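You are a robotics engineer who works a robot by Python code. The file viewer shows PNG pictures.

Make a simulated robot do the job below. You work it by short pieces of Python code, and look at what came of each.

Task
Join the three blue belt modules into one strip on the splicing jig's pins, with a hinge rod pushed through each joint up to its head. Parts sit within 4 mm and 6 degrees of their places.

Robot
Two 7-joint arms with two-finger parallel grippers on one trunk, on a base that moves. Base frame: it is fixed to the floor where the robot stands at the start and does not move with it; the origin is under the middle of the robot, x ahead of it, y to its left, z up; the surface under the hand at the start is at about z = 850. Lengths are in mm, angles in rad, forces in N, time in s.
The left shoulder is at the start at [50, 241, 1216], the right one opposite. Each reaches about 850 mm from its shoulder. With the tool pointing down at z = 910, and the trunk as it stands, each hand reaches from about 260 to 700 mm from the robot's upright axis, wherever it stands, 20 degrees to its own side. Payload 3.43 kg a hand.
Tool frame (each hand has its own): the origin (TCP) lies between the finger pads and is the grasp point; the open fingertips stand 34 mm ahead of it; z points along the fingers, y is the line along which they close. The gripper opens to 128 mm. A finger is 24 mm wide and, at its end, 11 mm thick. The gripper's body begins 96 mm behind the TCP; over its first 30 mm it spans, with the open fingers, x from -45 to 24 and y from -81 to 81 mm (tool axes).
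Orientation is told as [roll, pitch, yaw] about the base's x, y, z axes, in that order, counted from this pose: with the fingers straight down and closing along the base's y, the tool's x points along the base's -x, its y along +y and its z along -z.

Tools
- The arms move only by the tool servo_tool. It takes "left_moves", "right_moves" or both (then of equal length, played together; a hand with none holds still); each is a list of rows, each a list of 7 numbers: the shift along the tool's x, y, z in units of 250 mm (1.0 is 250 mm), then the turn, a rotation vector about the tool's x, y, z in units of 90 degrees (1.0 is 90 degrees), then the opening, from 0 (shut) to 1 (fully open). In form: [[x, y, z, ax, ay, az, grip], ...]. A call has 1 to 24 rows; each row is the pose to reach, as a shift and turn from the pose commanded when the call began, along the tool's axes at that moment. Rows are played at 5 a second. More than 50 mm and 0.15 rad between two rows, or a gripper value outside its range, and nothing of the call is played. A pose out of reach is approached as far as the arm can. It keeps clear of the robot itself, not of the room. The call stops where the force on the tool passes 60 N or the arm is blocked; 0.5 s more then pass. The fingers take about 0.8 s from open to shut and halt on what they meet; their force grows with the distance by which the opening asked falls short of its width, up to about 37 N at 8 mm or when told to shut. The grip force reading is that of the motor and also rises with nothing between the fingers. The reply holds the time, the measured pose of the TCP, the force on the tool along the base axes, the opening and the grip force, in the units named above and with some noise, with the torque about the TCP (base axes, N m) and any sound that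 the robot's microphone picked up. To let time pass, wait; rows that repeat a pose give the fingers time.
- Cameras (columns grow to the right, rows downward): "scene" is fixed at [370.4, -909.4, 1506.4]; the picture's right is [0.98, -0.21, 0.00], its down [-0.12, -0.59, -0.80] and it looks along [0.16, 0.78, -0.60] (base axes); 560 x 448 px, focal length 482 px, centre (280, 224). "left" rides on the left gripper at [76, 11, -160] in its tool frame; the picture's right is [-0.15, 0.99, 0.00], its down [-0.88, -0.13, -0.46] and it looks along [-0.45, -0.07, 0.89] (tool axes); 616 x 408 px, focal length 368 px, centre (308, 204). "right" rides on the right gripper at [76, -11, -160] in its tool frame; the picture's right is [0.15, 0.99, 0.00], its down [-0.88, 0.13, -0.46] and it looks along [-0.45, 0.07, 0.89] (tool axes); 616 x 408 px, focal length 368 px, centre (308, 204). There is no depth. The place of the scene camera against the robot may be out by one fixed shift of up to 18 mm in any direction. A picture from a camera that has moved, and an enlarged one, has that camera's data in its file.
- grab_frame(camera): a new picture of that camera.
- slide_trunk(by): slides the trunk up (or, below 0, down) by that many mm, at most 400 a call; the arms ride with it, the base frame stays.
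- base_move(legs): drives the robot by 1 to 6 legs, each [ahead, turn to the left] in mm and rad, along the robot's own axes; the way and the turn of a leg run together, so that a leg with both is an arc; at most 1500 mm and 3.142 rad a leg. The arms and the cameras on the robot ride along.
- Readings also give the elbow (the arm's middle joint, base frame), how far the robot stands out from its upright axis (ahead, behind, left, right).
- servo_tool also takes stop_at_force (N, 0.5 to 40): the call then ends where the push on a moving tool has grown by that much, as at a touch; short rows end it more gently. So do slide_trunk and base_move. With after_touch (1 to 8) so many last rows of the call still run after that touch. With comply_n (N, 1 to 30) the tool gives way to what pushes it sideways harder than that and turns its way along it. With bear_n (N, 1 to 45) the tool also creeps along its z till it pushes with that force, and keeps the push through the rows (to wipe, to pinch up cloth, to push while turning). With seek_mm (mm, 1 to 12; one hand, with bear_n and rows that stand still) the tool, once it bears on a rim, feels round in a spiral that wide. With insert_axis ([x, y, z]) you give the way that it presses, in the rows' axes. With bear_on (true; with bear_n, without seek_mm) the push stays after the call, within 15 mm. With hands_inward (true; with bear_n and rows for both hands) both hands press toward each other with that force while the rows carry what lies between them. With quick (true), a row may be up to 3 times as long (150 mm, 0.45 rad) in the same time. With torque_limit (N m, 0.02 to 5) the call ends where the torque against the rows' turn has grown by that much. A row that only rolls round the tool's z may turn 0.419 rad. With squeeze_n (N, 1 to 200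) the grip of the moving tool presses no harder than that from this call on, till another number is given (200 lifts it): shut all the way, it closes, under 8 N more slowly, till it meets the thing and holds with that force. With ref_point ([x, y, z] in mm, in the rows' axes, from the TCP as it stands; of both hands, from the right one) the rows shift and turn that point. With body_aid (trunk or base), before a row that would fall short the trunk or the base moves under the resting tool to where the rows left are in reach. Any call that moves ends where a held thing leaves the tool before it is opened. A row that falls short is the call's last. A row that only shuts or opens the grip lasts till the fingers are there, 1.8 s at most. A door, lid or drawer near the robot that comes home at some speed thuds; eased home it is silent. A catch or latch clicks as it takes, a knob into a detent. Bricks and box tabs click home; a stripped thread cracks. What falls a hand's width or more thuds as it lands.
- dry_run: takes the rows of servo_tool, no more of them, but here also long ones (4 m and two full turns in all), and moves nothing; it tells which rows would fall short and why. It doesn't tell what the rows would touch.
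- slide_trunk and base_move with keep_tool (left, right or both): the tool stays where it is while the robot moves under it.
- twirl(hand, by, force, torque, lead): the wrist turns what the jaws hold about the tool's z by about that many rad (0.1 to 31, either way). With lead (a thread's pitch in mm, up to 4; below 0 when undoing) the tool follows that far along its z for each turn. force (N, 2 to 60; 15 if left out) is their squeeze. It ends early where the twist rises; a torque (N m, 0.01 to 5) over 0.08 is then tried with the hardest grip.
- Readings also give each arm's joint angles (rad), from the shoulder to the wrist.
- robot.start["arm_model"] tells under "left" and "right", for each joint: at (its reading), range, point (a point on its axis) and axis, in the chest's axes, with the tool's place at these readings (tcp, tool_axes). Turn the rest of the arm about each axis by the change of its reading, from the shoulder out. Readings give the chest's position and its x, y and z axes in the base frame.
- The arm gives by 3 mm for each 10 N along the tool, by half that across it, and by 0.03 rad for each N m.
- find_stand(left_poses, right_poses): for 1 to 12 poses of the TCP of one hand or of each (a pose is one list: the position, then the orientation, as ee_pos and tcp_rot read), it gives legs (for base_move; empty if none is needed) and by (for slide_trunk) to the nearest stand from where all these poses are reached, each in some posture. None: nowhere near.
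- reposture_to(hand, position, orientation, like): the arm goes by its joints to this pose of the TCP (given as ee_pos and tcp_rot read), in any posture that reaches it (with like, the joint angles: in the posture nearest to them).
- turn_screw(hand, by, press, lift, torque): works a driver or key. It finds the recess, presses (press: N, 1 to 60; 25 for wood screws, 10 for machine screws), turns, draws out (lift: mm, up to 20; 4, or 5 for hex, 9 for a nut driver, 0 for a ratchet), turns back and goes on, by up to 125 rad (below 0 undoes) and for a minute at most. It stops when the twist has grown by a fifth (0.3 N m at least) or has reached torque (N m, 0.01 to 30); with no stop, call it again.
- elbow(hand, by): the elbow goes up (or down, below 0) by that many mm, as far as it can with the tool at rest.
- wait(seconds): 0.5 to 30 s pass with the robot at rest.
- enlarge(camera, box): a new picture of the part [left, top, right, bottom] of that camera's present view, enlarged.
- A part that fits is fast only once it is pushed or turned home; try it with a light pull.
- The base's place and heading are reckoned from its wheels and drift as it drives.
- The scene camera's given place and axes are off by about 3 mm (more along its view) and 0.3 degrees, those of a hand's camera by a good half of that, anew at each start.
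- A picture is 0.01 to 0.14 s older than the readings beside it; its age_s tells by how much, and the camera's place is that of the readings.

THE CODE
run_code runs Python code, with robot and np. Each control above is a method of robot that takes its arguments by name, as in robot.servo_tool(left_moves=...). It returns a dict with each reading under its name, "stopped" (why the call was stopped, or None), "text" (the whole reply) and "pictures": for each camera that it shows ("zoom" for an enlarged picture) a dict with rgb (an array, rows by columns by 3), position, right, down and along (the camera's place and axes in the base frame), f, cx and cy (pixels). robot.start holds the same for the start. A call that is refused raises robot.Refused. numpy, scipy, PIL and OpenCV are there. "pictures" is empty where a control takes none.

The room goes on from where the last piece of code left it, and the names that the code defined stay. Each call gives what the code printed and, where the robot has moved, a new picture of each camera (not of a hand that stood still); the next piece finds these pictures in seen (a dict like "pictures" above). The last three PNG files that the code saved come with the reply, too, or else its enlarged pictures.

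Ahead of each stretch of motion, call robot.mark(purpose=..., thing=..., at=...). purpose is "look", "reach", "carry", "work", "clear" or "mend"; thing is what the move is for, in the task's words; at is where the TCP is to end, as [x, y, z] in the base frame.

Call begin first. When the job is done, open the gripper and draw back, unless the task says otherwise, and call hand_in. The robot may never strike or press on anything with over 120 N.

Request:
begin()

```text
The code runs in /workdir/runs/start0.
time: 0.0
left_ee_pos: [363.0, 84.3, 1226.4]
left_tcp_rot: [-0.001, 0.001, 0.002]
left_wrist_force: [0.3, -0.1, 0.2]
left_torque: [-0.02, 0.0, 0.0]
left_finger_gap: 127.8
left_grip_force: 0.1
left_joint angles: [2.121, 0.463, -1.424, 1.723, 2.138, -1.854, 1.382]
left_elbow: [294.4, 362.4, 1368.4]
right_ee_pos: [369.0, -240.8, 1188.1]
right_tcp_rot: [0.001, 0.002, 0.0]
right_wrist_force: [0.5, 0.0, -0.9]
right_torque: [0.0, -0.01, -0.05]
right_finger_gap: 127.9
right_grip_force: 0.0
right_joint angles: [-0.517, 2.292, 0.965, 1.932, 2.25, -1.607, 0.887]
right_elbow: [166.2, -460.8, 1401.0]
trunk travel left (down, up): [-387.0, 14.0]
robot x, y, heading: [1.6, -1.5, 0.004]
stands out: [417.0, 280.0, 422.0, 535.0]
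chest position: [0.3, -0.4, 1216.4]
chest axes: [[1.0, 0.0, 0.0], [0.0, 1.0, 0.0], [0.0, 0.0, 1.0]]
at 0 s; pictures: scene, right, left
```

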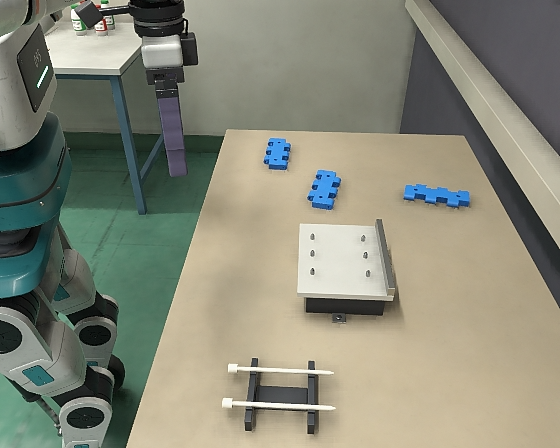

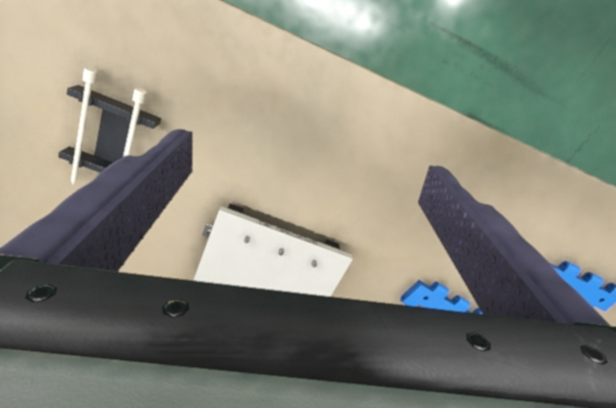

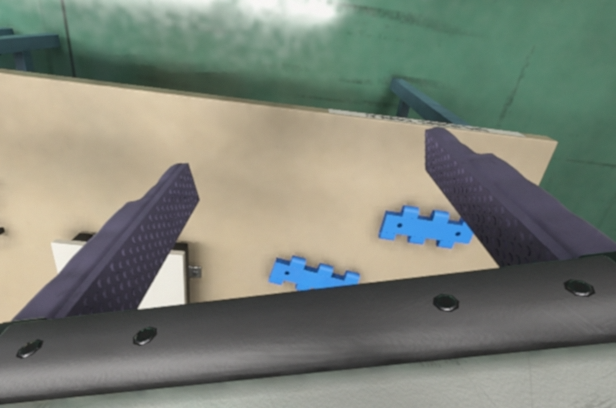

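```python
from PIL import Image
print(robot.start.keys())
for k,v in robot.start['pictures'].items():
    print(k,{a:(b if a!='rgb' else b.shape) for a,b in v.items()})
print(robot.start['arm_model'])
Z={}
def zoom(name,cam,box):
    r=robot.enlarge(camera=cam,box=box)
    p=r['pictures']['zoom']; Z[name]=p
    Image.fromarray(p['rgb']).save(name+'.png')
    print(name,{a:(b if a!='rgb' else b.shape) for a,b in p.items()})
    return p
zoom('s_jig','scene',[285,210,415,330])
zoom('s_mods','scene',[250,125,360,220])
zoom('s_rods','scene',[210,345,345,445])
```

```text
dict_keys(['stopped', 'text', 'time', 'left_ee_pos', 'left_tcp_rot', 'left_wrist_force', 'left_torque', 'left_finger_gap', 'left_grip_force', 'left_joint angles', 'left_elbow', 'right_ee_pos', 'right_tcp_rot', 'right_wrist_force', 'right_torque', 'right_finger_gap', 'right_grip_force', 'right_joint angles', 'right_elbow', 'trunk travel left (down, up)', 'robot x, y, heading', 'stands out', 'chest position', 'chest axes', 'pictures', 'arm_model'])
scene {'position': array([ 370.4, -909.4, 1506.4]), 'right': array([ 0.9786, -0.2057,  0.    ]), 'down': array([-0.1235, -0.5874, -0.7998]), 'along': array([ 0.1646,  0.7827, -0.6002]), 'f': 482.4, 'cx': 280.0, 'cy': 224.0, 'age_s': 0.088, 'rgb': (448, 560, 3)}
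right {'position': array([ 292.6, -252.9, 1346.3]), 'right': array([-1.450e-01,  9.895e-01, -7.000e-04]), 'down': array([0.8804, 0.1294, 0.4562]), 'along': array([ 0.4514,  0.0656, -0.8899]), 'f': 368.0, 'cx': 308.0, 'cy': 204.0, 'age_s': 0.025, 'rgb': (408, 616, 3)}
left {'position': array([ 286.4,   97.1, 1387.8]), 'right': array([ 0.1456,  0.9894, -0.0013]), 'down': array([ 0.8809, -0.129 ,  0.4554]), 'along': array([ 0.4504, -0.0674, -0.8902]), 'f': 368.0, 'cx': 308.0, 'cy': 204.0, 'age_s': 0.022, 'rgb': (408, 616, 3)}
{'left': {'at': [2.12005, 0.46251, -1.42419, 1.72264, 2.13785, -1.85424, 1.38178], 'range': [[-1.15192, 2.96706], [-0.40143, 2.56563], [-2.56563, 2.56563], [0.03491, 2.51327], [-2.86234, 2.86234], [-2.00713, 2.00713], [-3.00197, 3.00197]], 'point': [[50.0, 176.7, 0.0], [50.0, 241.1, 0.0], [121.0, 282.6, 43.5], [292.6, 361.8, 151.9], [326.0, 277.4, 189.2], [363.0, 85.1, 246.3], [363.0, 85.1, 191.3]], 'axis': [[0.0, -1.0, 0.0], [-0.5221, 0.0, 0.8529], [-0.7633, -0.4462, -0.4672], [0.5721, -0.1307, -0.8097], [-0.1813, 0.9426, -0.2803], [-0.982, -0.1889, 0.0], [-0.0001, 0.0007, 1.0]], 'slides': [False, False, False, False, False, False, False], 'tcp': [363.1, 84.9, 10.4], 'tool_axes': [[-1.0, -0.001, -0.0001], [-0.001, 1.0, -0.0007], [0.0001, -0.0007, -1.0]]}, 'right': {'at': [-0.51679, 2.29179, 0.96587, 1.93225, 2.24921, -1.60675, 0.88698], 'range': [[-1.15192, 2.96706], [-0.40143, 2.56563], [-2.56563, 2.56563], [0.03491, 2.51327], [-2.86234, 2.86234], [-2.00713, 2.00713], [-3.00197, 3.00197]], 'point': [[50.0, -176.8, 0.0], [50.0, -241.2, 0.0], [80.3, -311.0, 53.4], [167.1, -463.1, 183.0], [239.6, -399.1, 199.1], [368.7, -241.3, 206.6], [368.7, -241.3, 151.6]], 'axis': [[0.0, -1.0, 0.0], [-0.8694, 0.0, 0.4941], [0.3262, -0.7511, 0.5739], [-0.504, 0.3754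, 0.7778], [0.6327, 0.7735, 0.0366], [0.7741, -0.6331, 0.0005], [0.0008, 0.0002, -1.0]], 'slides': [False, False, False, False, False, False, False], 'tcp': [368.9, -241.2, -29.4], 'tool_axes': [[-1.0, 0.0017, -0.0008], [0.0017, 1.0, 0.0002], [0.0008, 0.0002, -1.0]]}}
s_jig {'position': array([ 370.4, -909.4, 1506.4]), 'right': array([ 0.9786, -0.2057,  0.    ]), 'down': array([-0.1235, -0.5874, -0.7998]), 'along': array([ 0.1646,  0.7827, -0.6002]), 'f': 1801.0, 'cx': 18.7, 'cy': 52.3, 'age_s': 0.088, 'rgb': (448, 560, 3)}
s_mods {'position': array([ 370.4, -909.4, 1506.4]), 'right': array([ 0.9786, -0.2057,  0.    ]), 'down': array([-0.1235, -0.5874, -0.7998]), 'along': array([ 0.1646,  0.7827, -0.6002]), 'f': 2275.0, 'cx': 162.1, 'cy': 466.9, 'age_s': 0.088, 'rgb': (448, 560, 3)}
s_rods {'position': array([ 370.4, -909.4, 1506.4]), 'right': array([ 0.9786, -0.2057,  0.    ]), 'down': array([-0.1235, -0.5874, -0.7998]), 'along': array([ 0.1646,  0.7827, -0.6002]), 'f': 2001.1, 'cx': 290.4, 'cy': -481.2, 'age_s': 0.088, 'rgb': (448, 560, 3)}
at 0 s; pictures: s_jig.png, s_mods.png, s_rods.png
```

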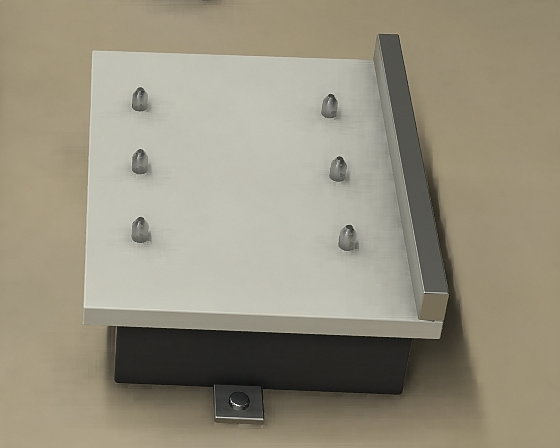

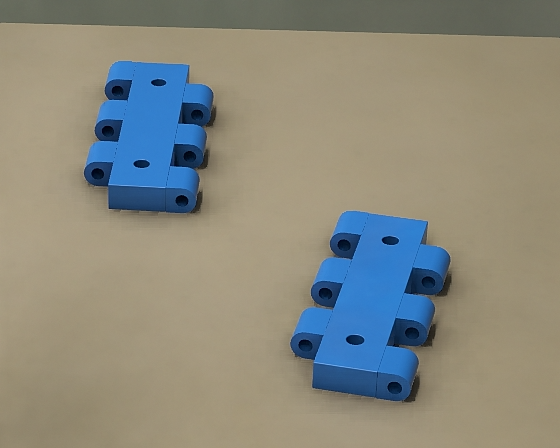

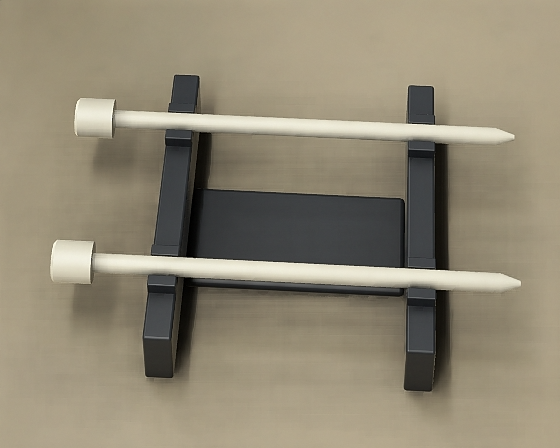

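```python
zoom('s_mod3','scene',[395,165,480,228])
zoom('l_mods','left',[255,180,485,310])
zoom('r_jig','right',[185,190,365,305])
```

```text
s_mod3 {'position': array([ 370.4, -909.4, 1506.4]), 'right': array([ 0.9786, -0.2057,  0.    ]), 'down': array([-0.1235, -0.5874, -0.7998]), 'along': array([ 0.1646,  0.7827, -0.6002]), 'f': 3178.3, 'cx': -757.6, 'cy': 405.2, 'age_s': 0.088, 'rgb': (448, 560, 3)}
l_mods {'position': array([ 286.4,   97.1, 1387.8]), 'right': array([ 0.1456,  0.9894, -0.0013]), 'down': array([ 0.8809, -0.129 ,  0.4554]), 'along': array([ 0.4504, -0.0674, -0.8902]), 'f': 985.6, 'cx': 141.9, 'cy': 94.2, 'age_s': 0.022, 'rgb': (408, 616, 3)}
r_jig {'position': array([ 292.6, -252.9, 1346.3]), 'right': array([-1.450e-01,  9.895e-01, -7.000e-04]), 'down': array([0.8804, 0.1294, 0.4562]), 'along': array([ 0.4514,  0.0656, -0.8899]), 'f': 1259.3, 'cx': 420.9, 'cy': 55.1, 'age_s': 0.025, 'rgb': (408, 616, 3)}
at 0 s; pictures: s_mod3.png, l_mods.png, r_jig.png
```

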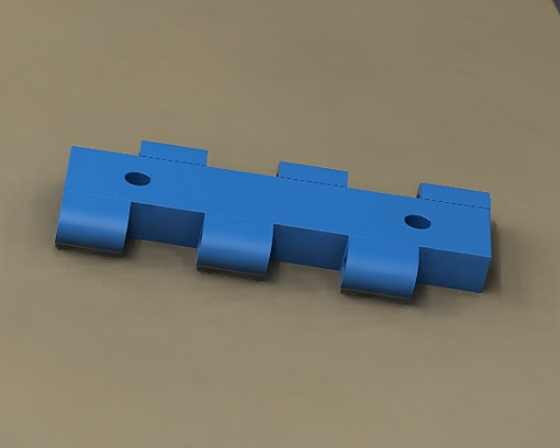

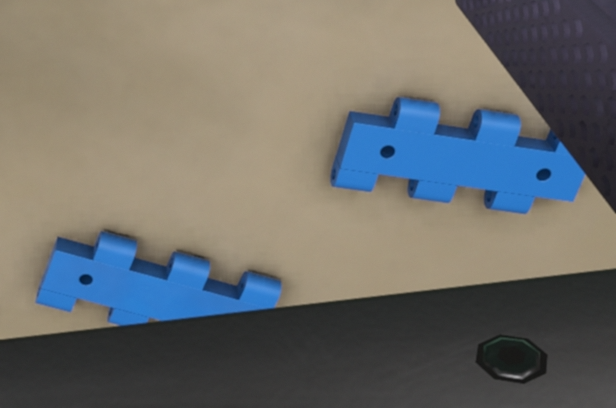

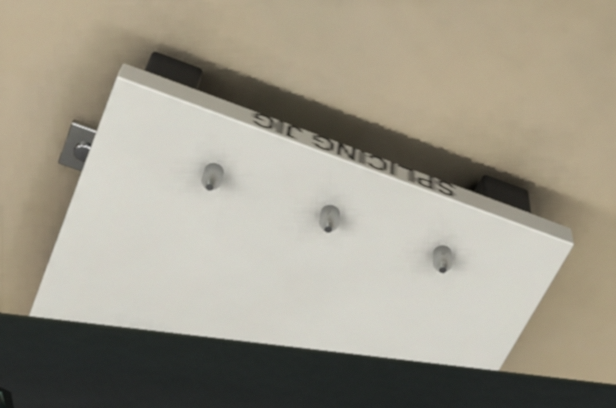

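```python
zoom('r_rods','right',[30,55,200,195])
zoom('r_mods','right',[390,240,616,330])
zoom('l_jig','left',[30,215,220,320])
```

```text
r_rods {'position': array([ 292.6, -252.9, 1346.3]), 'right': array([-1.450e-01,  9.895e-01, -7.000e-04]), 'down': array([0.8804, 0.1294, 0.4562]), 'along': array([ 0.4514,  0.0656, -0.8899]), 'f': 1072.4, 'cx': 870.5, 'cy': 434.2, 'age_s': 0.025, 'rgb': (408, 616, 3)}
r_mods {'position': array([ 292.6, -252.9, 1346.3]), 'right': array([-1.450e-01,  9.895e-01, -7.000e-04]), 'down': array([0.8804, 0.1294, 0.4562]), 'along': array([ 0.4514,  0.0656, -0.8899]), 'f': 1003.0, 'cx': -223.5, 'cy': -16.8, 'age_s': 0.025, 'rgb': (408, 616, 3)}
l_jig {'position': array([ 286.4,   97.1, 1387.8]), 'right': array([ 0.1456,  0.9894, -0.0013]), 'down': array([ 0.8809, -0.129 ,  0.4554]), 'along': array([ 0.4504, -0.0674, -0.8902]), 'f': 1193.0, 'cx': 901.3, 'cy': -1.9, 'age_s': 0.022, 'rgb': (408, 616, 3)}
at 0 s; pictures: r_rods.png, r_mods.png, l_jig.png
```

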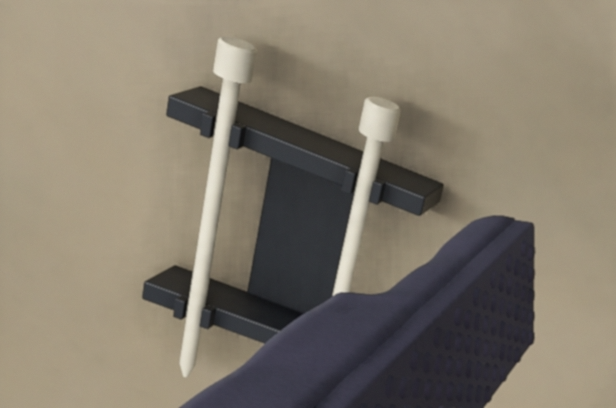

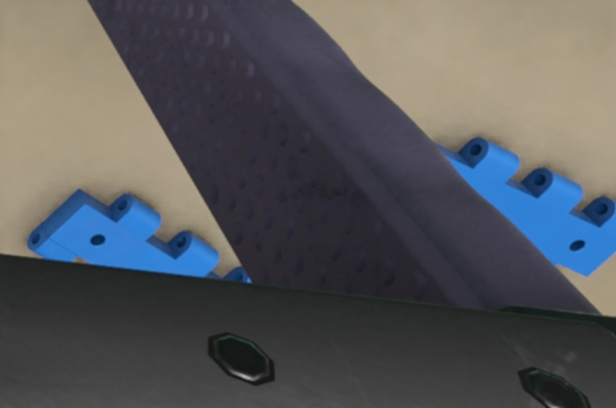

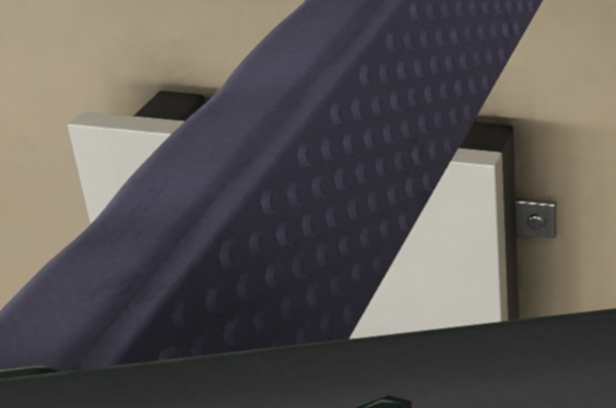

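```python
np.set_printoptions(precision=2,suppress=True)
def ray(p,uv):
    d=np.array(p['along'])+np.array(p['right'])*(uv[0]-p['cx'])/p['f']+np.array(p['down'])*(uv[1]-p['cy'])/p['f']
    return np.array(p['position'],float),d/np.linalg.norm(d)
def atz(p,uv,z):
    o,d=ray(p,uv); return o+d*(z-o[2])/d[2]
def tri(*obs):
    A=np.zeros((3,3));b=np.zeros(3);R=[]
    for p,uv in obs:
        o,d=ray(p,uv);M=np.eye(3)-np.outer(d,d);A+=M;b+=M@o;R.append((M,o))
    x=np.linalg.solve(A,b)
    return x,[round(float(np.linalg.norm(M@(x-o))),2) for M,o in R]
def proj(p,X):
    v=np.array(X,float)-np.array(p['position'])
    z=v@np.array(p['along'])
    return np.stack([p['cx']+p['f']*(v@np.array(p['right']))/z,p['cy']+p['f']*(v@np.array(p['down']))/z],-1)
print('pin tips')
for a,b in [((140,219),(211,187)),((140,151),(329,230)),((140,89),(443,270))]:
    print(tri((Z['s_jig'],a),(Z['r_jig'],b)))
print('corners top')
print(tri((Z['s_jig'],(84,308)),(Z['r_jig'],(119,77))))
print(tri((Z['s_jig'],(93,51)),(Z['r_jig'],(573,243))))
print('holes A')
print(tri((Z['s_mods'],(141.5,163.5)),(Z['l_mods'],(387.5,151.5))))
print(tri((Z['s_mods'],(158.5,82.5)),(Z['l_mods'],(543.5,174.5))))
print(tri((Z['r_mods'],(577,245)),(Z['l_mods'],(543.5,174.5))))
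print('hole B')
print(tri((Z['s_mods'],(355,340)),(Z['l_mods'],(85.5,279.5))))
print(tri((Z['r_mods'],(97.5,240.5)),(Z['l_mods'],(85.5,279.5))))
print('rod tip')
print(tri((Z['s_rods'],(521,284)),(Z['r_rods'],(185,376))))
print(tri((Z['s_rods'],(72,262)),(Z['r_rods'],(233,60))))
print(tri((Z['s_rods'],(95,118)),(Z['r_rods'],(379,119))))
```

```text
pin tips
(array([ 563.4 , -296.31,  932.96]), [6.77, 6.77])
(array([ 575.81, -248.99,  934.31]), [6.77, 6.77])
(array([ 587.97, -201.9 ,  935.34]), [6.5, 6.5])
corners top
(array([ 527.38, -335.9 ,  919.58]), [7.06, 7.06])
(array([ 575.75, -150.35,  923.82]), [6.32, 6.32])
holes A
(array([596.33, 196.77, 877.8 ]), [6.49, 6.49])
(array([625.  , 288.38, 879.39]), [6.47, 6.47])
(array([639.57, 294.08, 871.21]), [1.05, 1.05])
hole B
(array([665.74,   2.47, 875.67]), [6.05, 6.05])
(array([677.97,   1.74, 871.78]), [1.43, 1.43])
rod tip
(array([ 534.49, -541.19,  886.99]), [6.76, 6.76])
(array([ 385.97, -502.32,  887.03]), [7.49, 7.49])
(array([ 401.3 , -444.77,  887.11]), [7.43, 7.43])
at 0 s; pictures: none, as the robot has not moved
```

```python
from scipy.optimize import least_squares
from scipy.spatial.transform import Rotation as Rot
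OB=[[('s_jig',(140,219)),('r_jig',(211,187))],[('s_jig',(140,151)),('r_jig',(329,230))],[('s_jig',(140,89)),('r_jig',(443,270))],
[('s_jig',(84,308)),('r_jig',(119,77)),('l_jig',(68,125))],[('s_jig',(93,51)),('r_jig',(573,243)),('l_jig',(495,166))],
[('s_mods',(141.5,163.5)),('l_mods',(387.5,151.5))],[('s_mods',(158.5,82.5)),('l_mods',(543.5,174.5)),('r_mods',(577,245))],
[('s_mods',(355,340)),('l_mods',(85.5,279.5)),('r_mods',(97.5,240.5))],
[('s_rods',(521,284)),('r_rods',(185,376))]]
def sh(p,s):
    q=dict(p);q['position']=np.array(p['position'])+s;return q
def res(s,pr=False):
    r=[]
    for ob in OB:
        oo=[(sh(Z[n],s) if n[0]=='s' else Z[n],uv) for n,uv in ob]
        x,e=tri(*oo)
        if pr: print(x,e)
        for p,uv in oo:
            o,d=ray(p,uv); r+=list((np.eye(3)-np.outer(d,d))@(x-o))
    return np.array(r+list(s*0.03))
S=least_squares(res,np.zeros(3)).x;print(S);res(S,True)
for n in list(Z):
    if n[0]=='s' and n+'c' not in Z and n[-1]!='c': Z[n+'c']=sh(Z[n],S)
```

```text
[15.57 -2.05  1.7 ]
[ 574.97 -295.64  927.16] [0.23, 0.23]
[ 588.   -247.25  927.74] [0.41, 0.41]
[ 600.84 -198.89  927.97] [0.32, 0.32]
[ 536.79 -336.51  915.22] [0.85, 1.21, 1.75]
[ 588.47 -145.42  914.75] [0.45, 0.8, 1.19]
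[607.48 199.53 872.51] [0.26, 0.26]
[637.76 292.72 873.27] [0.76, 0.9, 1.59]
[677.39   1.68 872.36] [0.24, 1.35, 1.55]
[ 544.19 -543.33  883.68] [0.4, 0.4]
at 0 s; pictures: none, as the robot has not moved
```

```python
J=Z['s_jigc']
for uv in [(140,219),(140,151),(140,89),(350,227),(340.5,158),(331,96)]:
    print('tip',atz(J,uv,927.6))
for uv in [(140.5,237),(140,169),(140,106),(347.5,245),(338,176),(329,113)]:
    print('base',atz(J,uv,915))
for uv in [(84,308),(93,51),(443,322),(375,60),(419,320)]:
    print('corner',atz(J,uv,915))
for z in (930,935,940):
    print(z,[atz(J,uv,z) for uv in [(423,292),(448,293),(378,34),(399,35)]])
M=Z['s_modsc']
for uv in [(141.5,163.5),(158.5,82.5),(355,340),(390,240.5),(109,186),(167,188),(189,65),(313,363),(378,372),(428,221)]:
    print('mod',atz(M,uv,872))
for uv in [(109,209),(313,388)]:
  for z in (850,852,854):  print('modbot',atz(M,uv,z))
M=Z['s_mod3c']
for uv in [(137.5,178.5),(417.5,222),(72,146),(64,192),(491,258),(490,208)]:
    print('mod3',atz(M,uv,872))
Rr=Z['s_rodsc']
for uv in [(521,284),(52,261),(92,262),(515,137),(76,117),(114,119)]:
    print('rod',atz(Rr,uv,884))
print(tri((Rr,(72,262)),(Z['r_rods'],(233,60))))
print(tri((Rr,(95,118)),(Z['r_rods'],(379,119))))
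Sc=sh(robot.start['pictures']['scene'],S)
for uv in [(227,129),(465,135),(126,447)]: print('table',atz(Sc,uv,850))
```

```text
tip [ 574.59 -296.29  927.6 ]
tip [ 587.64 -247.46  927.6 ]
tip [ 600.65 -198.76  927.6 ]
tip [ 670.87 -322.29  927.6 ]
tip [ 683.97 -273.24  927.6 ]
tip [ 696.36 -224.92  927.6 ]
base [ 575.59 -295.46  915.  ]
base [ 588.37 -246.7   915.  ]
base [ 601.55 -197.37  915.  ]
base [ 671.41 -321.35  915.  ]
base [ 684.37 -272.4   915.  ]
base [ 697.15 -223.49  915.  ]
corner [ 537.66 -336.55  915.  ]
corner [ 588.8  -145.23  915.  ]
corner [ 696.25 -379.05  915.  ]
corner [ 737.41 -184.84  915.  ]
corner [ 685.99 -375.6   915.  ]
930 [array([ 686.9 , -372.86,  930.  ]), array([ 697.76, -375.8 ,  930.  ]), array([ 738.54, -181.46,  930.  ]), array([ 749.34, -184.66,  930.  ])]
935 [array([ 684.3 , -377.52,  935.  ]), array([ 695.07, -380.43,  935.  ]), array([ 735.49, -187.77,  935.  ]), array([ 746.19, -190.95,  935.  ])]
940 [array([ 681.7 , -382.18,  940.  ]), array([ 692.37, -385.07,  940.  ]), array([ 732.44, -194.08,  940.  ]), array([ 743.05, -197.24,  940.  ])]
mod [607.92 200.71 872.  ]
mod [637.53 295.32 872.  ]
mod [677.31   2.23 872.  ]
mod [721.88  91.14 872.  ]
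mod [585.14 179.53 872.  ]
mod [616.33 170.7  872.  ]
mod [660.41 313.94 872.  ]
mod [651.34 -13.3  872.  ]
mod [680.68 -27.51 872.  ]
mod [747.92 106.5  872.  ]
modbot [587.15 191.68 850.  ]
modbot [586.53 188.33 852.  ]
modbot [585.92 184.97 854.  ]
modbot [654.74  -3.92 850.  ]
modbot [653.92  -6.68 852.  ]
modbot [653.11  -9.44 854.  ]
mod3 [911.82 -13.58 872.  ]
mod3 [998.46 -61.35 872.  ]
mod3 [897.38  12.33 872.  ]
mod3 [881.6  -16.53 872.  ]
mod3 [1012.59  -87.91  872.  ]
mod3 [1028.8   -58.34  872.  ]
rod [ 544.5  -543.35  884.  ]
rod [ 387.51 -501.33  884.  ]
rod [ 401.07 -504.58  884.  ]
rod [ 560.02 -485.59  884.  ]
rod [ 402.95 -443.61  884.  ]
rod [ 416.65 -447.39  884.  ]
(array([ 394.22, -503.18,  884.03]), [0.05, 0.05])
(array([ 409.74, -445.35,  883.76]), [0.07, 0.07])
table [506.99 457.66 850.  ]
table [1204.05  269.4   850.  ]
table [ 246.95 -520.06  850.  ]
at 0 s; pictures: none, as the robot has not moved
```

```python
zoom('s_robot','scene',[0,0,280,448])
zoom('l_leg','left',[320,50,580,200])
zoom('l_leg2','left',[0,0,180,120])
for hand in ('left','right'):
    for poses in ([[945,-30,890,0,0,1.07]],[[945,-30,890,0,0,-2.07]],[[945,-30,890,0,0,-0.5]],[[945,-30,890,0,0,1.07],[636,-260,950,0,0,1.31]],[[955,-37,890,0,-0.6,-0.5]]):
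        try:
            r=robot.find_stand(**{hand+'_poses':poses}); print(hand,poses,r['text'])
        except Exception as e: print(hand,poses,e)
```

```text
s_robot {'position': array([ 370.4, -909.4, 1506.4]), 'right': array([ 0.98, -0.21,  0.  ]), 'down': array([-0.12, -0.59, -0.8 ]), 'along': array([ 0.16,  0.78, -0.6 ]), 'f': 482.4, 'cx': 280.0, 'cy': 224.0, 'age_s': 0.088, 'rgb': (448, 560, 3)}
l_leg {'position': array([ 286.4,   97.1, 1387.8]), 'right': array([ 0.15,  0.99, -0.  ]), 'down': array([ 0.88, -0.13,  0.46]), 'along': array([ 0.45, -0.07, -0.89]), 'f': 871.8, 'cx': -28.4, 'cy': 391.2, 'age_s': 0.022, 'rgb': (408, 616, 3)}
l_leg2 {'position': array([ 286.4,   97.1, 1387.8]), 'right': array([ 0.15,  0.99, -0.  ]), 'down': array([ 0.88, -0.13,  0.46]), 'along': array([ 0.45, -0.07, -0.89]), 'f': 1251.1, 'cx': 1047.2, 'cy': 693.6, 'age_s': 0.022, 'rgb': (408, 616, 3)}
left [[945, -30, 890, 0, 0, 1.07]] legs: [[0.0, 0.588], [270.4, 0.0], [0.0, -2.159]]
by: -200.0
left [[945, -30, 890, 0, 0, -2.07]] legs: [[0.0, 0.588], [270.4, 0.0], [0.0, -2.159]]
by: -200.0
left [[945, -30, 890, 0, 0, -0.5]] legs: [[0.0, 0.588], [270.4, 0.0], [0.0, -2.159]]
by: -200.0
left [[945, -30, 890, 0, 0, 1.07], [636, -260, 950, 0, 0, 1.31]] legs: [[0.0, 0.588], [270.4, 0.0], [0.0, -2.159]]
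by: -200.0
left [[955, -37, 890, 0, -0.6, -0.5]] legs: [[150.0, 0.0], [0.0, -1.047]]
by: 0.0
right [[945, -30, 890, 0, 0, 1.07]] legs: [[0.0, 0.588], [270.4, 0.0], [0.0, 0.459]]
by: -200.0
right [[945, -30, 890, 0, 0, -2.07]] legs: [[0.0, 0.588], [270.4, 0.0], [0.0, 0.459]]
by: -200.0
right [[945, -30, 890, 0, 0, -0.5]] legs: [[0.0, 0.588], [270.4, 0.0], [0.0, 0.459]]
by: -200.0
right [[945, -30, 890, 0, 0, 1.07], [636, -260, 950, 0, 0, 1.31]] legs: [[0.0, 0.588], [270.4, 0.0], [0.0, 0.459]]
by: -200.0
right [[955, -37, 890, 0, -0.6, -0.5]] legs: [[0.0, 0.785], [318.2, 0.0], [0.0, -0.262]]
by: 0.0
at 0 s; pictures: scene, s_robot.png, l_leg.png, l_leg2.png
```

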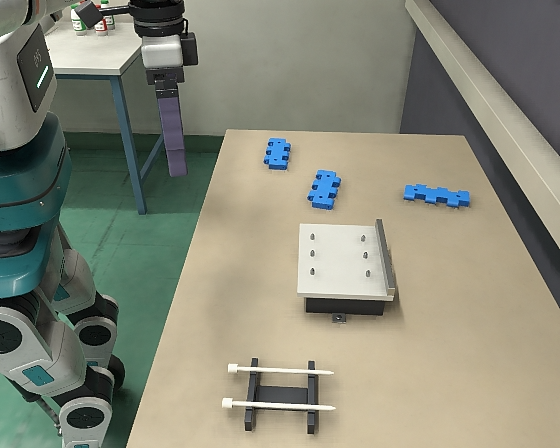

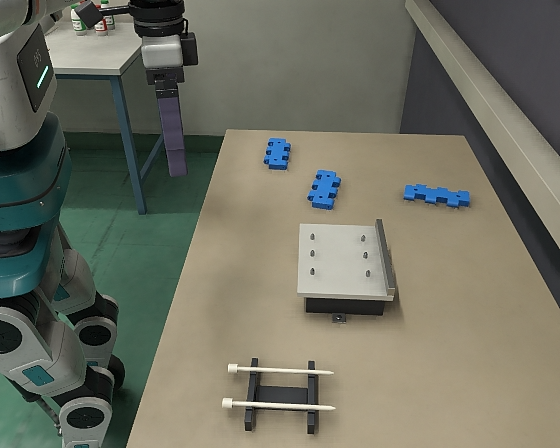

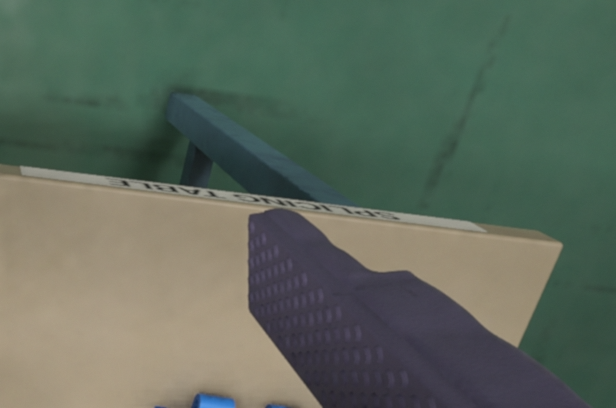

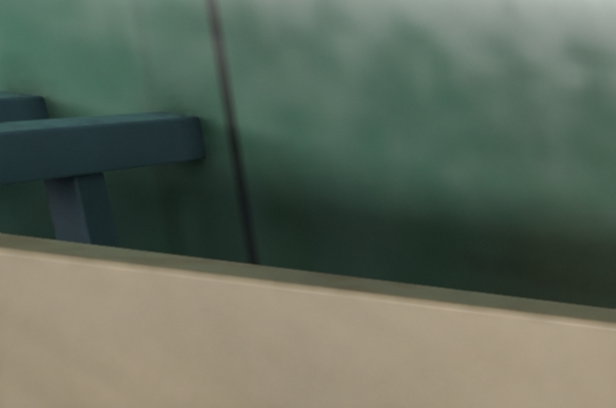

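```python
th=np.radians(-15); U=np.array([np.cos(th),np.sin(th),0]); V=np.array([-np.sin(th),np.cos(th),0]); W=np.array([0,0,1.])
def uv(x): return np.array([x@U,x@V,x[2]])
for n,p in [('l_leg',(172,95)),('l_leg',(198,97)),('l_leg',(168,120)),('l_leg2',(200,118)),('l_leg2',(204,158)),('l_leg2',(44,98))]:
    x=atz(Z[n],p,0);print(n,x,uv(x))
for n,p in [('l_leg',(561,243)),('l_leg',(0,176)),('l_leg2',(0,249)),('l_leg2',(616,326))]:
    x=atz(Z[n],p,856);print('edge',x,uv(x))
print(tri((Z['l_leg'],(561,243)),(Sc,(226.5,129.5))))
def aty(p,uv_,y):
    o,d=ray(p,uv_); return o+d*(y-o[1])/d[1]
for nm,p,y in [('chest',(55,85),0),('chest',(55,85),50),('teal',(71,160),0),('teal',(71,160),80),('teal r',(55,205),-80),('teal low',(45,275),-80),('leftleg',(118,310),200),('leftleg',(118,310),250),('leftwheel',(125,372),200),('leftwheel',(125,372),250),('rleg',(113,410),-200),('rleg',(113,410),-150)]:
    print(nm,aty(Sc,p,y))
zoom('s_robot','scene',[0,0,200,224])
zoom('s_robot2','scene',[0,224,200,448])
```

```text
l_leg [531.47 367.78   0.  ] [418.18 492.8    0.  ]
l_leg [540.17 406.86   0.  ] [416.46 532.8    0.  ]
l_leg [567.64 360.13   0.  ] [455.09 494.77   0.  ]
l_leg2 [ 218.86 -759.24    0.  ] [ 407.91 -676.72    0.  ]
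l_leg2 [ 254.6  -771.97    0.  ] [ 445.72 -679.77    0.  ]
l_leg2 [ 178.84 -905.95    0.  ] [ 407.23 -828.79    0.  ]
edge [505.54 439.43 856.  ] [374.58 555.3  856.  ]
edge [412.47  95.34 856.  ] [373.74 198.84 856.  ]
edge [ 294.24 -332.87  856.  ] [ 370.36 -245.37  856.  ]
edge [359.86 -95.4  856.  ] [372.29   0.99 856.  ]
(array([504.03, 437.69, 858.37]), [0.5, 0.5])
chest [ 163.09    0.   1186.5 ]
chest [ 150.86   50.   1168.86]
teal [ 152.78    0.   1033.94]
teal [132.31  80.   992.32]
teal r [121.38 -80.   983.76]
teal low [ 56.58 -80.   814.47]
leftleg [109.17 200.   403.01]
leftleg [ 96.72 250.   353.3 ]
leftwheel [ 73.9  200.   102.41]
leftwheel [ 59.86 250.    39.18]
rleg [ 134.47 -200.    477.85]
rleg [ 116.8  -150.    405.44]
s_robot {'position': array([ 370.4, -909.4, 1506.4]), 'right': array([ 0.98, -0.21,  0.  ]), 'down': array([-0.12, -0.59, -0.8 ]), 'along': array([ 0.16,  0.78, -0.6 ]), 'f': 964.8, 'cx': 560.0, 'cy': 448.0, 'age_s': 0.088, 'rgb': (448, 560, 3)}
s_robot2 {'position': array([ 370.4, -909.4, 1506.4]), 'right': array([ 0.98, -0.21,  0.  ]), 'down': array([-0.12, -0.59, -0.8 ]), 'along': array([ 0.16,  0.78, -0.6 ]), 'f': 964.8, 'cx': 560.0, 'cy': 0.0, 'age_s': 0.088, 'rgb': (448, 560, 3)}
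at 0 s; pictures: s_robot.png, s_robot2.png
```

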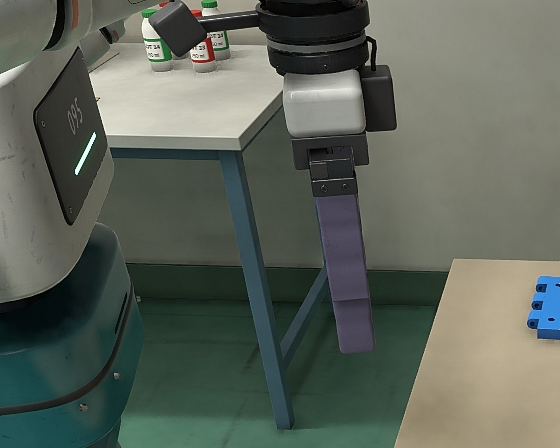

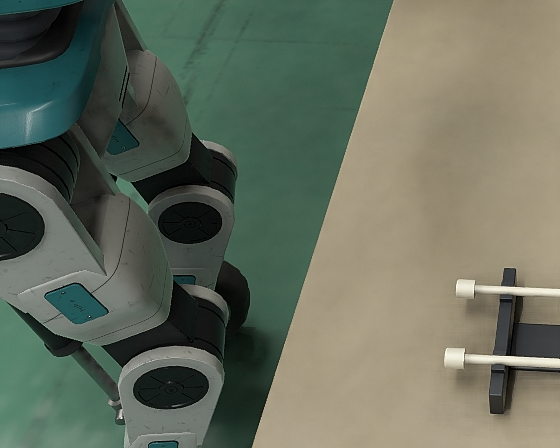

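```python
def P(u,v,z): return u*U+v*V+z*W
def atx(p,uv_,x):
    o,d=ray(p,uv_); return o+d*(x-o[0])/d[0]
R1=sh(Z['s_robot'],S);R2=sh(Z['s_robot2'],S)
for x in (-40,0,30): print('hip cap',atx(R2,(10,228),x))
def sym(p,a,b):
    o,d=ray(p,a);o2,d2=ray(p,b);F=np.array([1,-1,1.]);o2=o2*F;d2=d2*F
    t=np.linalg.lstsq(np.stack([d,-d2],1),o2-o,rcond=None)[0]
    return o+d*t[0],o2+d2*t[1]
print('screws',sym(R1,(117,375),(138,298)),sym(R1,(83,407),(138,298)))
print('screen',sym(R1,(70,222),(112,168)),sym(R1,(36,110),(82,48)))
print('knee front',sym(R2,(224,370),(237,165)),sym(R2,(228,310),(233,205)))
Lp=[list(P(920,240,890))+[0,0,-2.07],list(P(520,400,890))+[0,0,-0.3],list(P(670,-110,950))+[0,0,-1.83],list(P(670,-5,950))+[0,0,-1.83]]
Rp=[list(P(505,-384,910))+[0,0,-0.26],list(P(435,-112,950))+[0,0,-0.26],list(P(600,-61,950))+[0,0,-0.26]]
print(robot.find_stand(left_poses=Lp,right_poses=Rp)['text'])
for u in (900,940,980,1020):
    print(u,robot.find_stand(left_poses=[list(P(u,200,890))+[0,0,-2.07]])['text'])
```

```text
hip cap [ -40.   -143.96  712.32]
hip cap [   0.   -216.03  787.05]
hip cap [  30.   -270.08  843.09]
screws (array([ 136.66,  -77.13, 1019.53]), array([ 135.51,  -77.13, 1020.12])) (array([ 110.35, -113.16, 1011.05]), array([ 126.43, -112.97, 1002.42]))
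screen (array([ 137.5 ,  -72.44, 1170.09]), array([ 147.72,  -72.35, 1162.79])) (array([ 145.25,  -93.11, 1270.08]), array([ 146.41,  -93.11, 1268.92]))
knee front (array([ 123.49, -172.89,  443.33]), array([ 120.14, -172.88,  444.16])) (array([123.98, -89.28, 447.92]), array([120.09, -89.27, 448.89]))
legs: None
by: None
900 legs: [[0.0, 0.588], [270.4, 0.0], [0.0, -2.159]]
by: -200.0
940 legs: [[0.0, 0.588], [270.4, 0.0], [0.0, -2.159]]
by: -200.0
980 legs: [[0.0, 0.588], [270.4, 0.0], [0.0, -2.159]]
by: -200.0
1020 legs: None
by: None
at 0 s; pictures: scene
```

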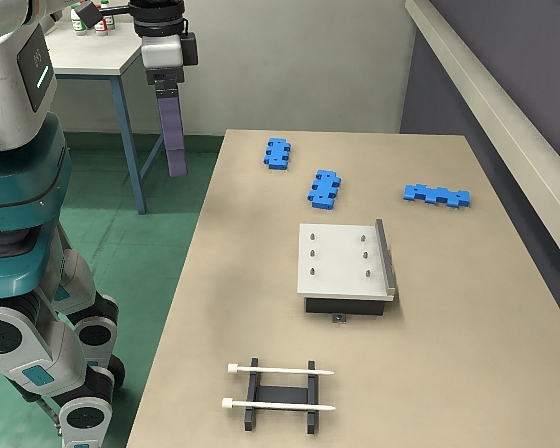

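```python
AM=robot.start['arm_model']
def fk(h,q,full=False):
    m=AM[h];T=np.eye(4);pts=[]
    for i in range(7):
        a=np.array(m['axis'][i]);a/=np.linalg.norm(a);p=np.array(m['point'][i])
        pts.append(T[:3,:3]@p+T[:3,3])
        R=Rot.from_rotvec(a*(q[i]-m['at'][i])).as_matrix();E=np.eye(4);E[:3,:3]=R;E[:3,3]=p-R@p;T=T@E
    A=np.array(m['tool_axes']).T
    out=(T[:3,:3]@np.array(m['tcp'])+T[:3,3],T[:3,:3]@A)
    return out+(pts,) if full else out
R0=np.diag([-1.,1,-1])
def Rrpy(r): return Rot.from_euler('xyz',r).as_matrix()@R0
def Rz(a): return Rot.from_euler('z',a).as_matrix()
def ik(h,p,R,q0):
    lo,hi=np.array(AM[h]['range']).T
    def f(q):
        x,Q=fk(h,q);return np.r_[x-p,200*Rot.from_matrix(Q@R.T).as_rotvec(),1.0*(q-q0)]
    s=least_squares(f,np.clip(q0,lo+.021,hi-.021),bounds=(lo+.02,hi-.02));return s.x,np.linalg.norm(s.fun[:6])
def sim(h,stand,way,cz=1216):
    b=P(stand[0],stand[1],cz);H=Rz(np.radians(stand[2])+th)
    q=np.array(AM[h]['at']);p0,Q0=fk(h,q)
    for u,v,z,yaw in way:
        p1=H.T@(P(u,v,z)-b);Q1=H.T@Rrpy([0,0,np.radians(yaw)+th]);rv=Rot.from_matrix(Q1@Q0.T).as_rotvec();em=0
        for t in np.linspace(0,1,9)[1:]:
            q,e=ik(h,p0+t*(p1-p0),Rot.from_rotvec(rv*t).as_matrix()@Q0,q);em=max(em,e)
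        print(h,(u,v,z,yaw),'q',q,'err %.1f'%em,'elbow',fk(h,q,True)[2][3]);p0,Q0=p1,Q1
st=(158,-28,-35)
sim('left',st,[(690,205,960,-12),(690,205,893,-12),(670,-66,951,-90),(567,388,893,-2),(670,-117,951,-90),(913,184,893,-104),(670,-168,951,-90)])
sim('right',st,[(505,-384,910,0),(435,-61,950,0),(595,-61,950,0),(505,-324,910,0),(435,-112,950,0),(595,-112,950,0)])
for i in range(3):
    r=robot.grab_frame(camera='left');print(r.keys(),r['pictures']['left']['position'],r['pictures']['left']['along']*1000)
```

```text
left (690, 205, 960, -12) q [ 1.73  1.78 -1.77  2.02  1.52 -1.54  0.64] err 0.0 elbow [  6.09 548.42 -11.11]
left (690, 205, 893, -12) q [ 1.64  1.74 -1.92  1.98  1.45 -1.32  0.66] err 0.0 elbow [ 16.62 549.8   -9.27]
left (670, -66, 951, -90) q [ 1.69  0.96 -1.82  1.88  1.59 -1.41 -0.05] err 0.0 elbow [243.09 483.72  18.69]
left (567, 388, 893, -2) q [ 1.6   2.42 -1.88  2.06  1.41 -1.33  0.23] err 0.0 elbow [-170.94  459.06  -13.25]
left (670, -117, 951, -90) q [ 1.65  0.8  -1.77  1.75  1.6  -1.42 -0.02] err 0.0 elbow [280.01 449.36  14.86]
left (913, 184, 893, -104) q [ 1.47  1.03 -1.77  0.73  1.75 -1.34 -1.52] err 0.0 elbow [224.6  497.07 -22.08]
left (670, -168, 951, -90) q [ 1.63  0.64 -1.75  1.59  1.62 -1.43 -0.01] err 0.0 elbow [310.84 409.33  12.48]
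right (505, -384, 910, 0) q [-1.13  2.55  0.84  1.88  1.79 -0.8   0.49] err 73.6 elbow [ 295.43 -402.76  100.5 ]
right (435, -61, 950, 0) q [-1.13  2.55  1.12  2.43  1.61 -0.65  1.16] err 181.2 elbow [ 295.04 -400.19  105.44]
right (595, -61, 950, 0) q [-1.13  2.55  1.1   2.23  1.66 -0.53  0.96] err 254.8 elbow [ 295.1  -400.34  105.08]
right (505, -324, 910, 0) q [-1.13  2.55  0.89  2.    1.72 -0.76  0.64] err 231.3 elbow [ 295.44 -402.3   101.22]
right (435, -112, 950, 0) q [-1.13  2.55  1.1   2.39  1.63 -0.72  1.1 ] err 148.9 elbow [ 295.1  -400.33  105.1 ]
right (595, -112, 950, 0) q [-1.13  2.55  1.08  2.17  1.68 -0.57  0.89] err 225.9 elbow [ 295.16 -400.5   104.7 ]
dict_keys(['stopped', 'text', 'taken', 'pictures']) [ 286.4   97.1 1387.8] [ 450.4  -67.4 -890.2]
dict_keys(['stopped', 'text', 'taken', 'pictures']) [ 286.4   97.1 1387.8] [ 450.4  -67.4 -890.2]
dict_keys(['stopped', 'text', 'taken', 'pictures']) [ 286.4   97.1 1387.8] [ 450.4  -67.4 -890.2]
at 0 s; pictures: none, as the robot has not moved
```

```python
def ik(h,p,R,q0):
    lo,hi=np.array(AM[h]['range']).T; mid=(lo+hi)/2;hw=(hi-lo)/2
    def f(q):
        x,Q=fk(h,q);return np.r_[x-p,200*Rot.from_matrix(Q@R.T).as_rotvec(),2.0*(q-q0),1.5*((q-mid)/hw)**8]
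    s=least_squares(f,np.clip(q0,lo+.05,hi-.05),bounds=(lo+.02,hi-.02),max_nfev=60);return s.x,np.linalg.norm(s.fun[:6])
st=(158,100,-35)
for cz in (1216,1126):
    print(cz)
    sim('left',st,[(690,205,893,-12),(670,-66,951,-90),(567,388,893,-2),(670,-117,1000,-90),(913,184,893,-104),(913,184,1000,-104),(670,-168,1000,-90),(670,-168,951,-90)],cz)
    sim('right',st,[(505,-384,910,0),(435,-61,950,0),(595,-61,950,0),(505,-324,910,0),(435,-112,950,0),(595,-112,950,0)],cz)
```

```text
1216
left (690, 205, 893, -12) q [ 1.69  1.37 -2.    1.98  1.47 -1.28  1.02] err 0.0 elbow [130.31 541.18   1.29]
left (670, -66, 951, -90) q [ 1.65  0.55 -1.78  1.5   1.65 -1.41 -0.02] err 0.0 elbow [324.31 385.7   18.39]
left (567, 388, 893, -2) q [ 1.51  2.19 -1.9   2.35  1.33 -1.28  0.76] err 0.0 elbow [-115.03  504.26    3.31]
left (670, -117, 1000, -90) q [ 1.67  0.39 -1.66  1.3   1.67 -1.54 -0.05] err 0.0 elbow [343.31 339.97  26.27]
left (913, 184, 893, -104) q [ 1.45  0.79 -1.7   0.68  1.69 -1.37 -1.32] err 0.0 elbow [280.1  447.61 -30.05]
left (913, 184, 1000, -104) q [ 1.67  0.83 -1.71  0.75  1.67 -1.57 -1.29] err 0.0 elbow [273.1  456.46  18.54]
left (670, -168, 1000, -90) q [ 1.69  0.19 -1.73  1.04  1.74 -1.51 -0.13] err 0.0 elbow [356.09 281.89  33.75]
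left (670, -168, 951, -90) q [ 1.62  0.19 -1.78  1.04  1.71 -1.43 -0.13] err 0.0 elbow [357.95 280.39  10.98]
right (505, -384, 910, 0) q [-1.13  2.55  0.73  1.6   1.96 -0.83  0.13] err 54.6 elbow [ 295.29 -404.14   98.61]
right (435, -61, 950, 0) q [-1.13  2.55  1.07  2.3   1.66 -0.82  0.99] err 104.2 elbow [ 295.18 -400.56  104.55]
right (595, -61, 950, 0) q [-1.13  2.55  1.05  2.08  1.71 -0.64  0.78] err 186.7 elbow [ 295.24 -400.76  104.11]
right (505, -324, 910, 0) q [-1.13  2.55  0.79  1.74  1.87 -0.82  0.31] err 166.6 elbow [ 295.39 -403.42   99.56]
right (435, -112, 950, 0) q [-1.13  2.55  1.05  2.23  1.69 -0.89  0.91] err 77.6 elbow [ 295.24 -400.76  104.11]
right (595, -112, 950, 0) q [-1.13  2.55  1.03  2.01  1.74 -0.68  0.7 ] err 164.2 elbow [ 295.29 -400.95  103.69]
1126
left (690, 205, 893, -12) q [ 1.94  1.41 -1.97  2.02  1.61 -1.52  1.  ] err 0.0 elbow [116.89 543.92  17.86]
left (670, -66, 951, -90) q [ 1.84  0.54 -1.78  1.49  1.81 -1.53 -0.04] err 0.0 elbow [316.86 384.13  69.48]
left (567, 388, 893, -2) q [ 1.75  2.26 -1.65  2.4   1.54 -1.7   0.72] err 0.0 elbow [-127.76  493.57  -34.03]
left (670, -117, 1000, -90) q [ 1.83  0.36 -1.65  1.23  1.8  -1.67 -0.09] err 0.0 elbow [337.26 331.83  75.81]
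left (913, 184, 893, -104) q [ 1.67  0.83 -1.81  0.75  1.73 -1.51 -1.29] err 0.0 elbow [273.49 456.12  17.71]
left (913, 184, 1000, -104) q [ 1.88  0.76 -1.87  0.63  1.77 -1.7  -1.35] err 0.0 elbow [279.31 439.71  66.84]
left (670, -168, 1000, -90) q [ 1.91  0.15 -1.86  0.96  1.98 -1.58 -0.2 ] err 0.0 elbow [343.41 267.92  98.42]
left (670, -168, 951, -90) q [ 1.84  0.17 -1.88  1.02  1.94 -1.5  -0.17] err 0.0 elbow [349.26 274.37  76.36]
right (505, -384, 910, 0) q [-1.13  2.55  0.96  1.48  1.97 -1.17  0.11] err 29.9 elbow [ 295.39 -401.51  102.59]
right (435, -61, 950, 0) q [-1.13  2.55  1.35  2.24  1.86 -1.07  0.97] err 85.7 elbow [ 293.97 -398.95  109.72]
right (595, -61, 950, 0) q [-1.13  2.55  1.25  2.03  1.82 -0.81  0.76] err 166.6 elbow [ 294.55 -399.42  107.73]
right (505, -324, 910, 0) q [-1.13  2.55  1.03  1.64  1.92 -1.15  0.28] err 146.2 elbow [ 295.29 -400.94  103.71]
right (435, -112, 950, 0) q [-1.13  2.55  1.33  2.16  1.87 -1.17  0.89] err 59.7 elbow [ 294.09 -399.03  109.32]
right (595, -112, 950, 0) q [-1.13  2.55  1.23  1.96  1.84 -0.88  0.67] err 144.6 elbow [ 294.63 -399.52  107.41]
at 0 s; pictures: none, as the robot has not moved
```

```python
def arc(c,a): a=np.radians(a); return [float(c*(a/2)/np.sin(a/2)),float(a)]
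robot.mark(purpose='reach',thing='blue belt modules',at=[float(x) for x in P(502,-57,1226)])
r=robot.base_move(legs=[arc(140,36),arc(37.5,-86)])
print(r['text']); LAST=r
print(uv(np.array(r['robot x, y, heading'])))
```

```text
time: 5.8
left_ee_pos: [458.3, -194.9, 1226.2]
left_tcp_rot: [0.001, 0.001, -0.909]
left_wrist_force: [0.9, 0.2, 0.2]
left_torque: [0.01, -0.01, 0.01]
left_finger_gap: 127.8
left_grip_force: 0.0
left_joint angles: [2.119, 0.464, -1.422, 1.724, 2.138, -1.855, 1.382]
left_elbow: [634.6, 29.5, 1368.9]
right_ee_pos: [204.9, -400.7, 1187.0]
right_tcp_rot: [-0.001, -0.001, -0.91]
right_wrist_force: [0.0, 0.2, 0.4]
right_torque: [-0.01, 0.0, 0.03]
right_finger_gap: 127.9
right_grip_force: 0.0
right_joint angles: [-0.515, 2.292, 0.965, 1.932, 2.25, -1.606, 0.887]
right_elbow: [-95.6, -376.7, 1399.6]
trunk travel left (down, up): [-387.0, 14.0]
robot x, y, heading: [167.9, 38.6, -0.907]
stands out: [416.0, 280.0, 423.0, 535.0]
chest position: [168.0, 39.4, 1216.2]
chest axes: [[0.6139, -0.7893, 0.0004], [0.7893, 0.6139, -0.0001], [-0.0001, 0.0004, 1.0]]
[152.19  80.74  -0.91]
at 6 s; pictures: scene, right, left
```

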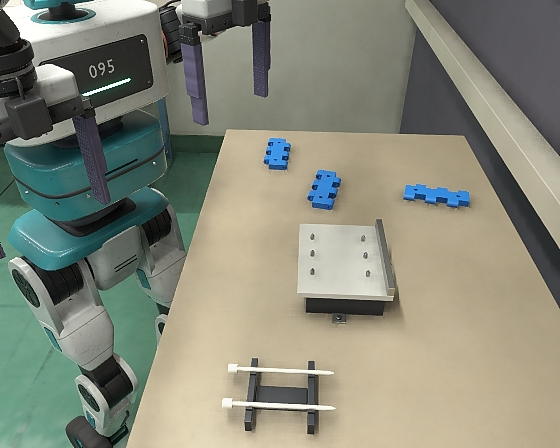

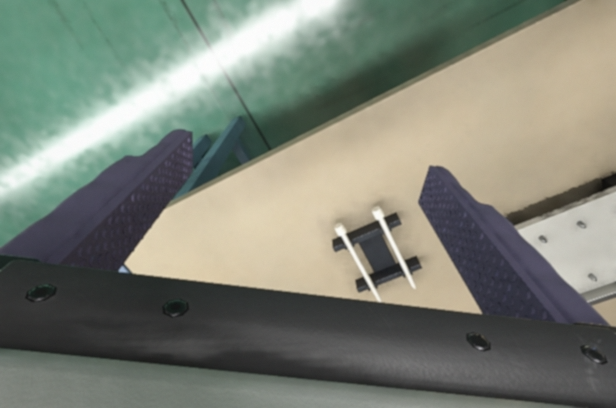

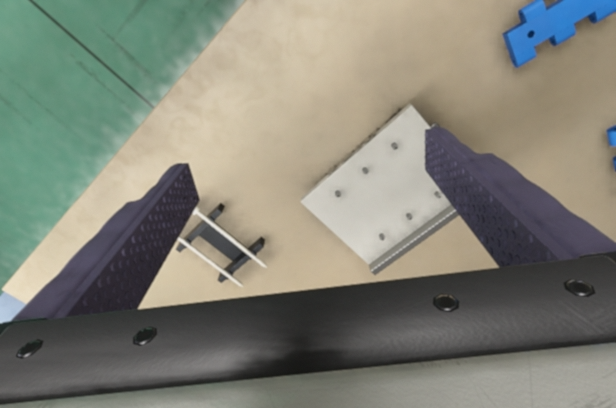

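```python
LOG=[r]
zoom('l1_jig','left',[290,95,470,285])
zoom('l1_B','left',[480,0,616,90])
zoom('r1_rods','right',[320,195,440,305])
```

```text
l1_jig {'position': array([ 419.1, -128.4, 1386.8]), 'right': array([ 0.87,  0.49, -0.  ]), 'down': array([ 0.44, -0.77,  0.46]), 'along': array([ 0.22, -0.4 , -0.89]), 'f': 790.2, 'cx': 153.4, 'cy': 234.1, 'age_s': 0.041, 'rgb': (408, 616, 3)}
l1_B {'position': array([ 419.1, -128.4, 1386.8]), 'right': array([ 0.87,  0.49, -0.  ]), 'down': array([ 0.44, -0.77,  0.46]), 'along': array([ 0.22, -0.4 , -0.89]), 'f': 1666.8, 'cx': -779.1, 'cy': 924.0, 'age_s': 0.041, 'rgb': (408, 616, 3)}
r1_rods {'position': array([ 148.5, -348. , 1346.4]), 'right': array([0.69, 0.72, 0.  ]), 'down': array([ 0.64, -0.62,  0.46]), 'along': array([ 0.33, -0.31, -0.89]), 'f': 1364.9, 'cx': 40.9, 'cy': 33.4, 'age_s': 0.043, 'rgb': (408, 616, 3)}
at 6 s; pictures: l1_jig.png, l1_B.png, r1_rods.png
```

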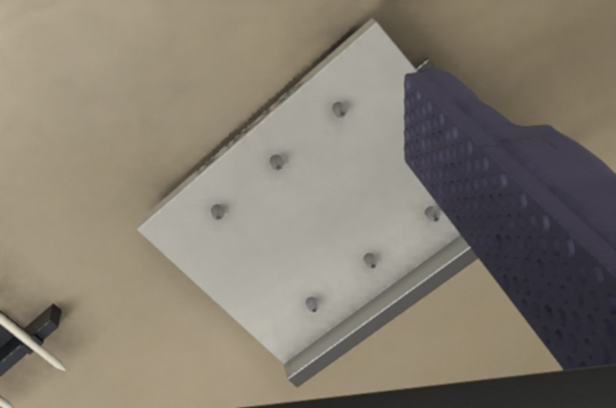

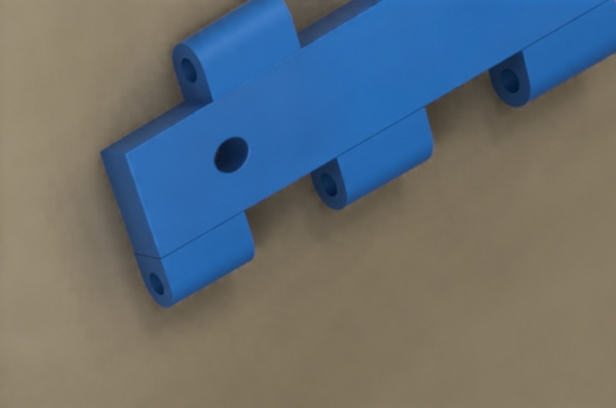

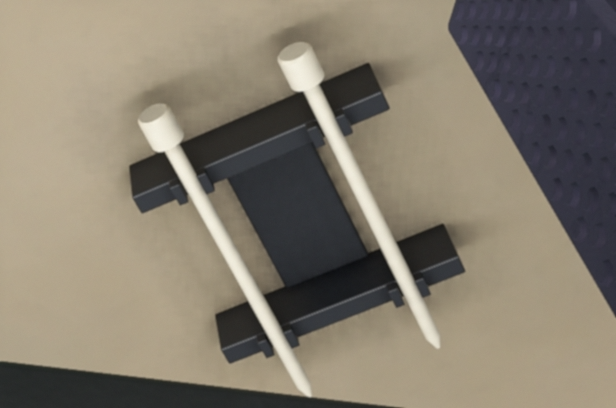

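```python
zoom('l1_rods','left',[165,195,285,295])
zoom('r1_jig','right',[500,190,616,310])
```

```text
l1_rods {'position': array([ 419.1, -128.4, 1386.8]), 'right': array([ 0.87,  0.49, -0.  ]), 'down': array([ 0.44, -0.77,  0.46]), 'along': array([ 0.22, -0.4 , -0.89]), 'f': 1501.4, 'cx': 646.6, 'cy': 36.7, 'age_s': 0.041, 'rgb': (408, 616, 3)}
r1_jig {'position': array([ 148.5, -348. , 1346.4]), 'right': array([0.69, 0.72, 0.  ]), 'down': array([ 0.64, -0.62,  0.46]), 'along': array([ 0.33, -0.31, -0.89]), 'f': 1251.1, 'cx': -431.2, 'cy': 47.6, 'age_s': 0.043, 'rgb': (408, 616, 3)}
at 6 s; pictures: l1_rods.png, r1_jig.png
```

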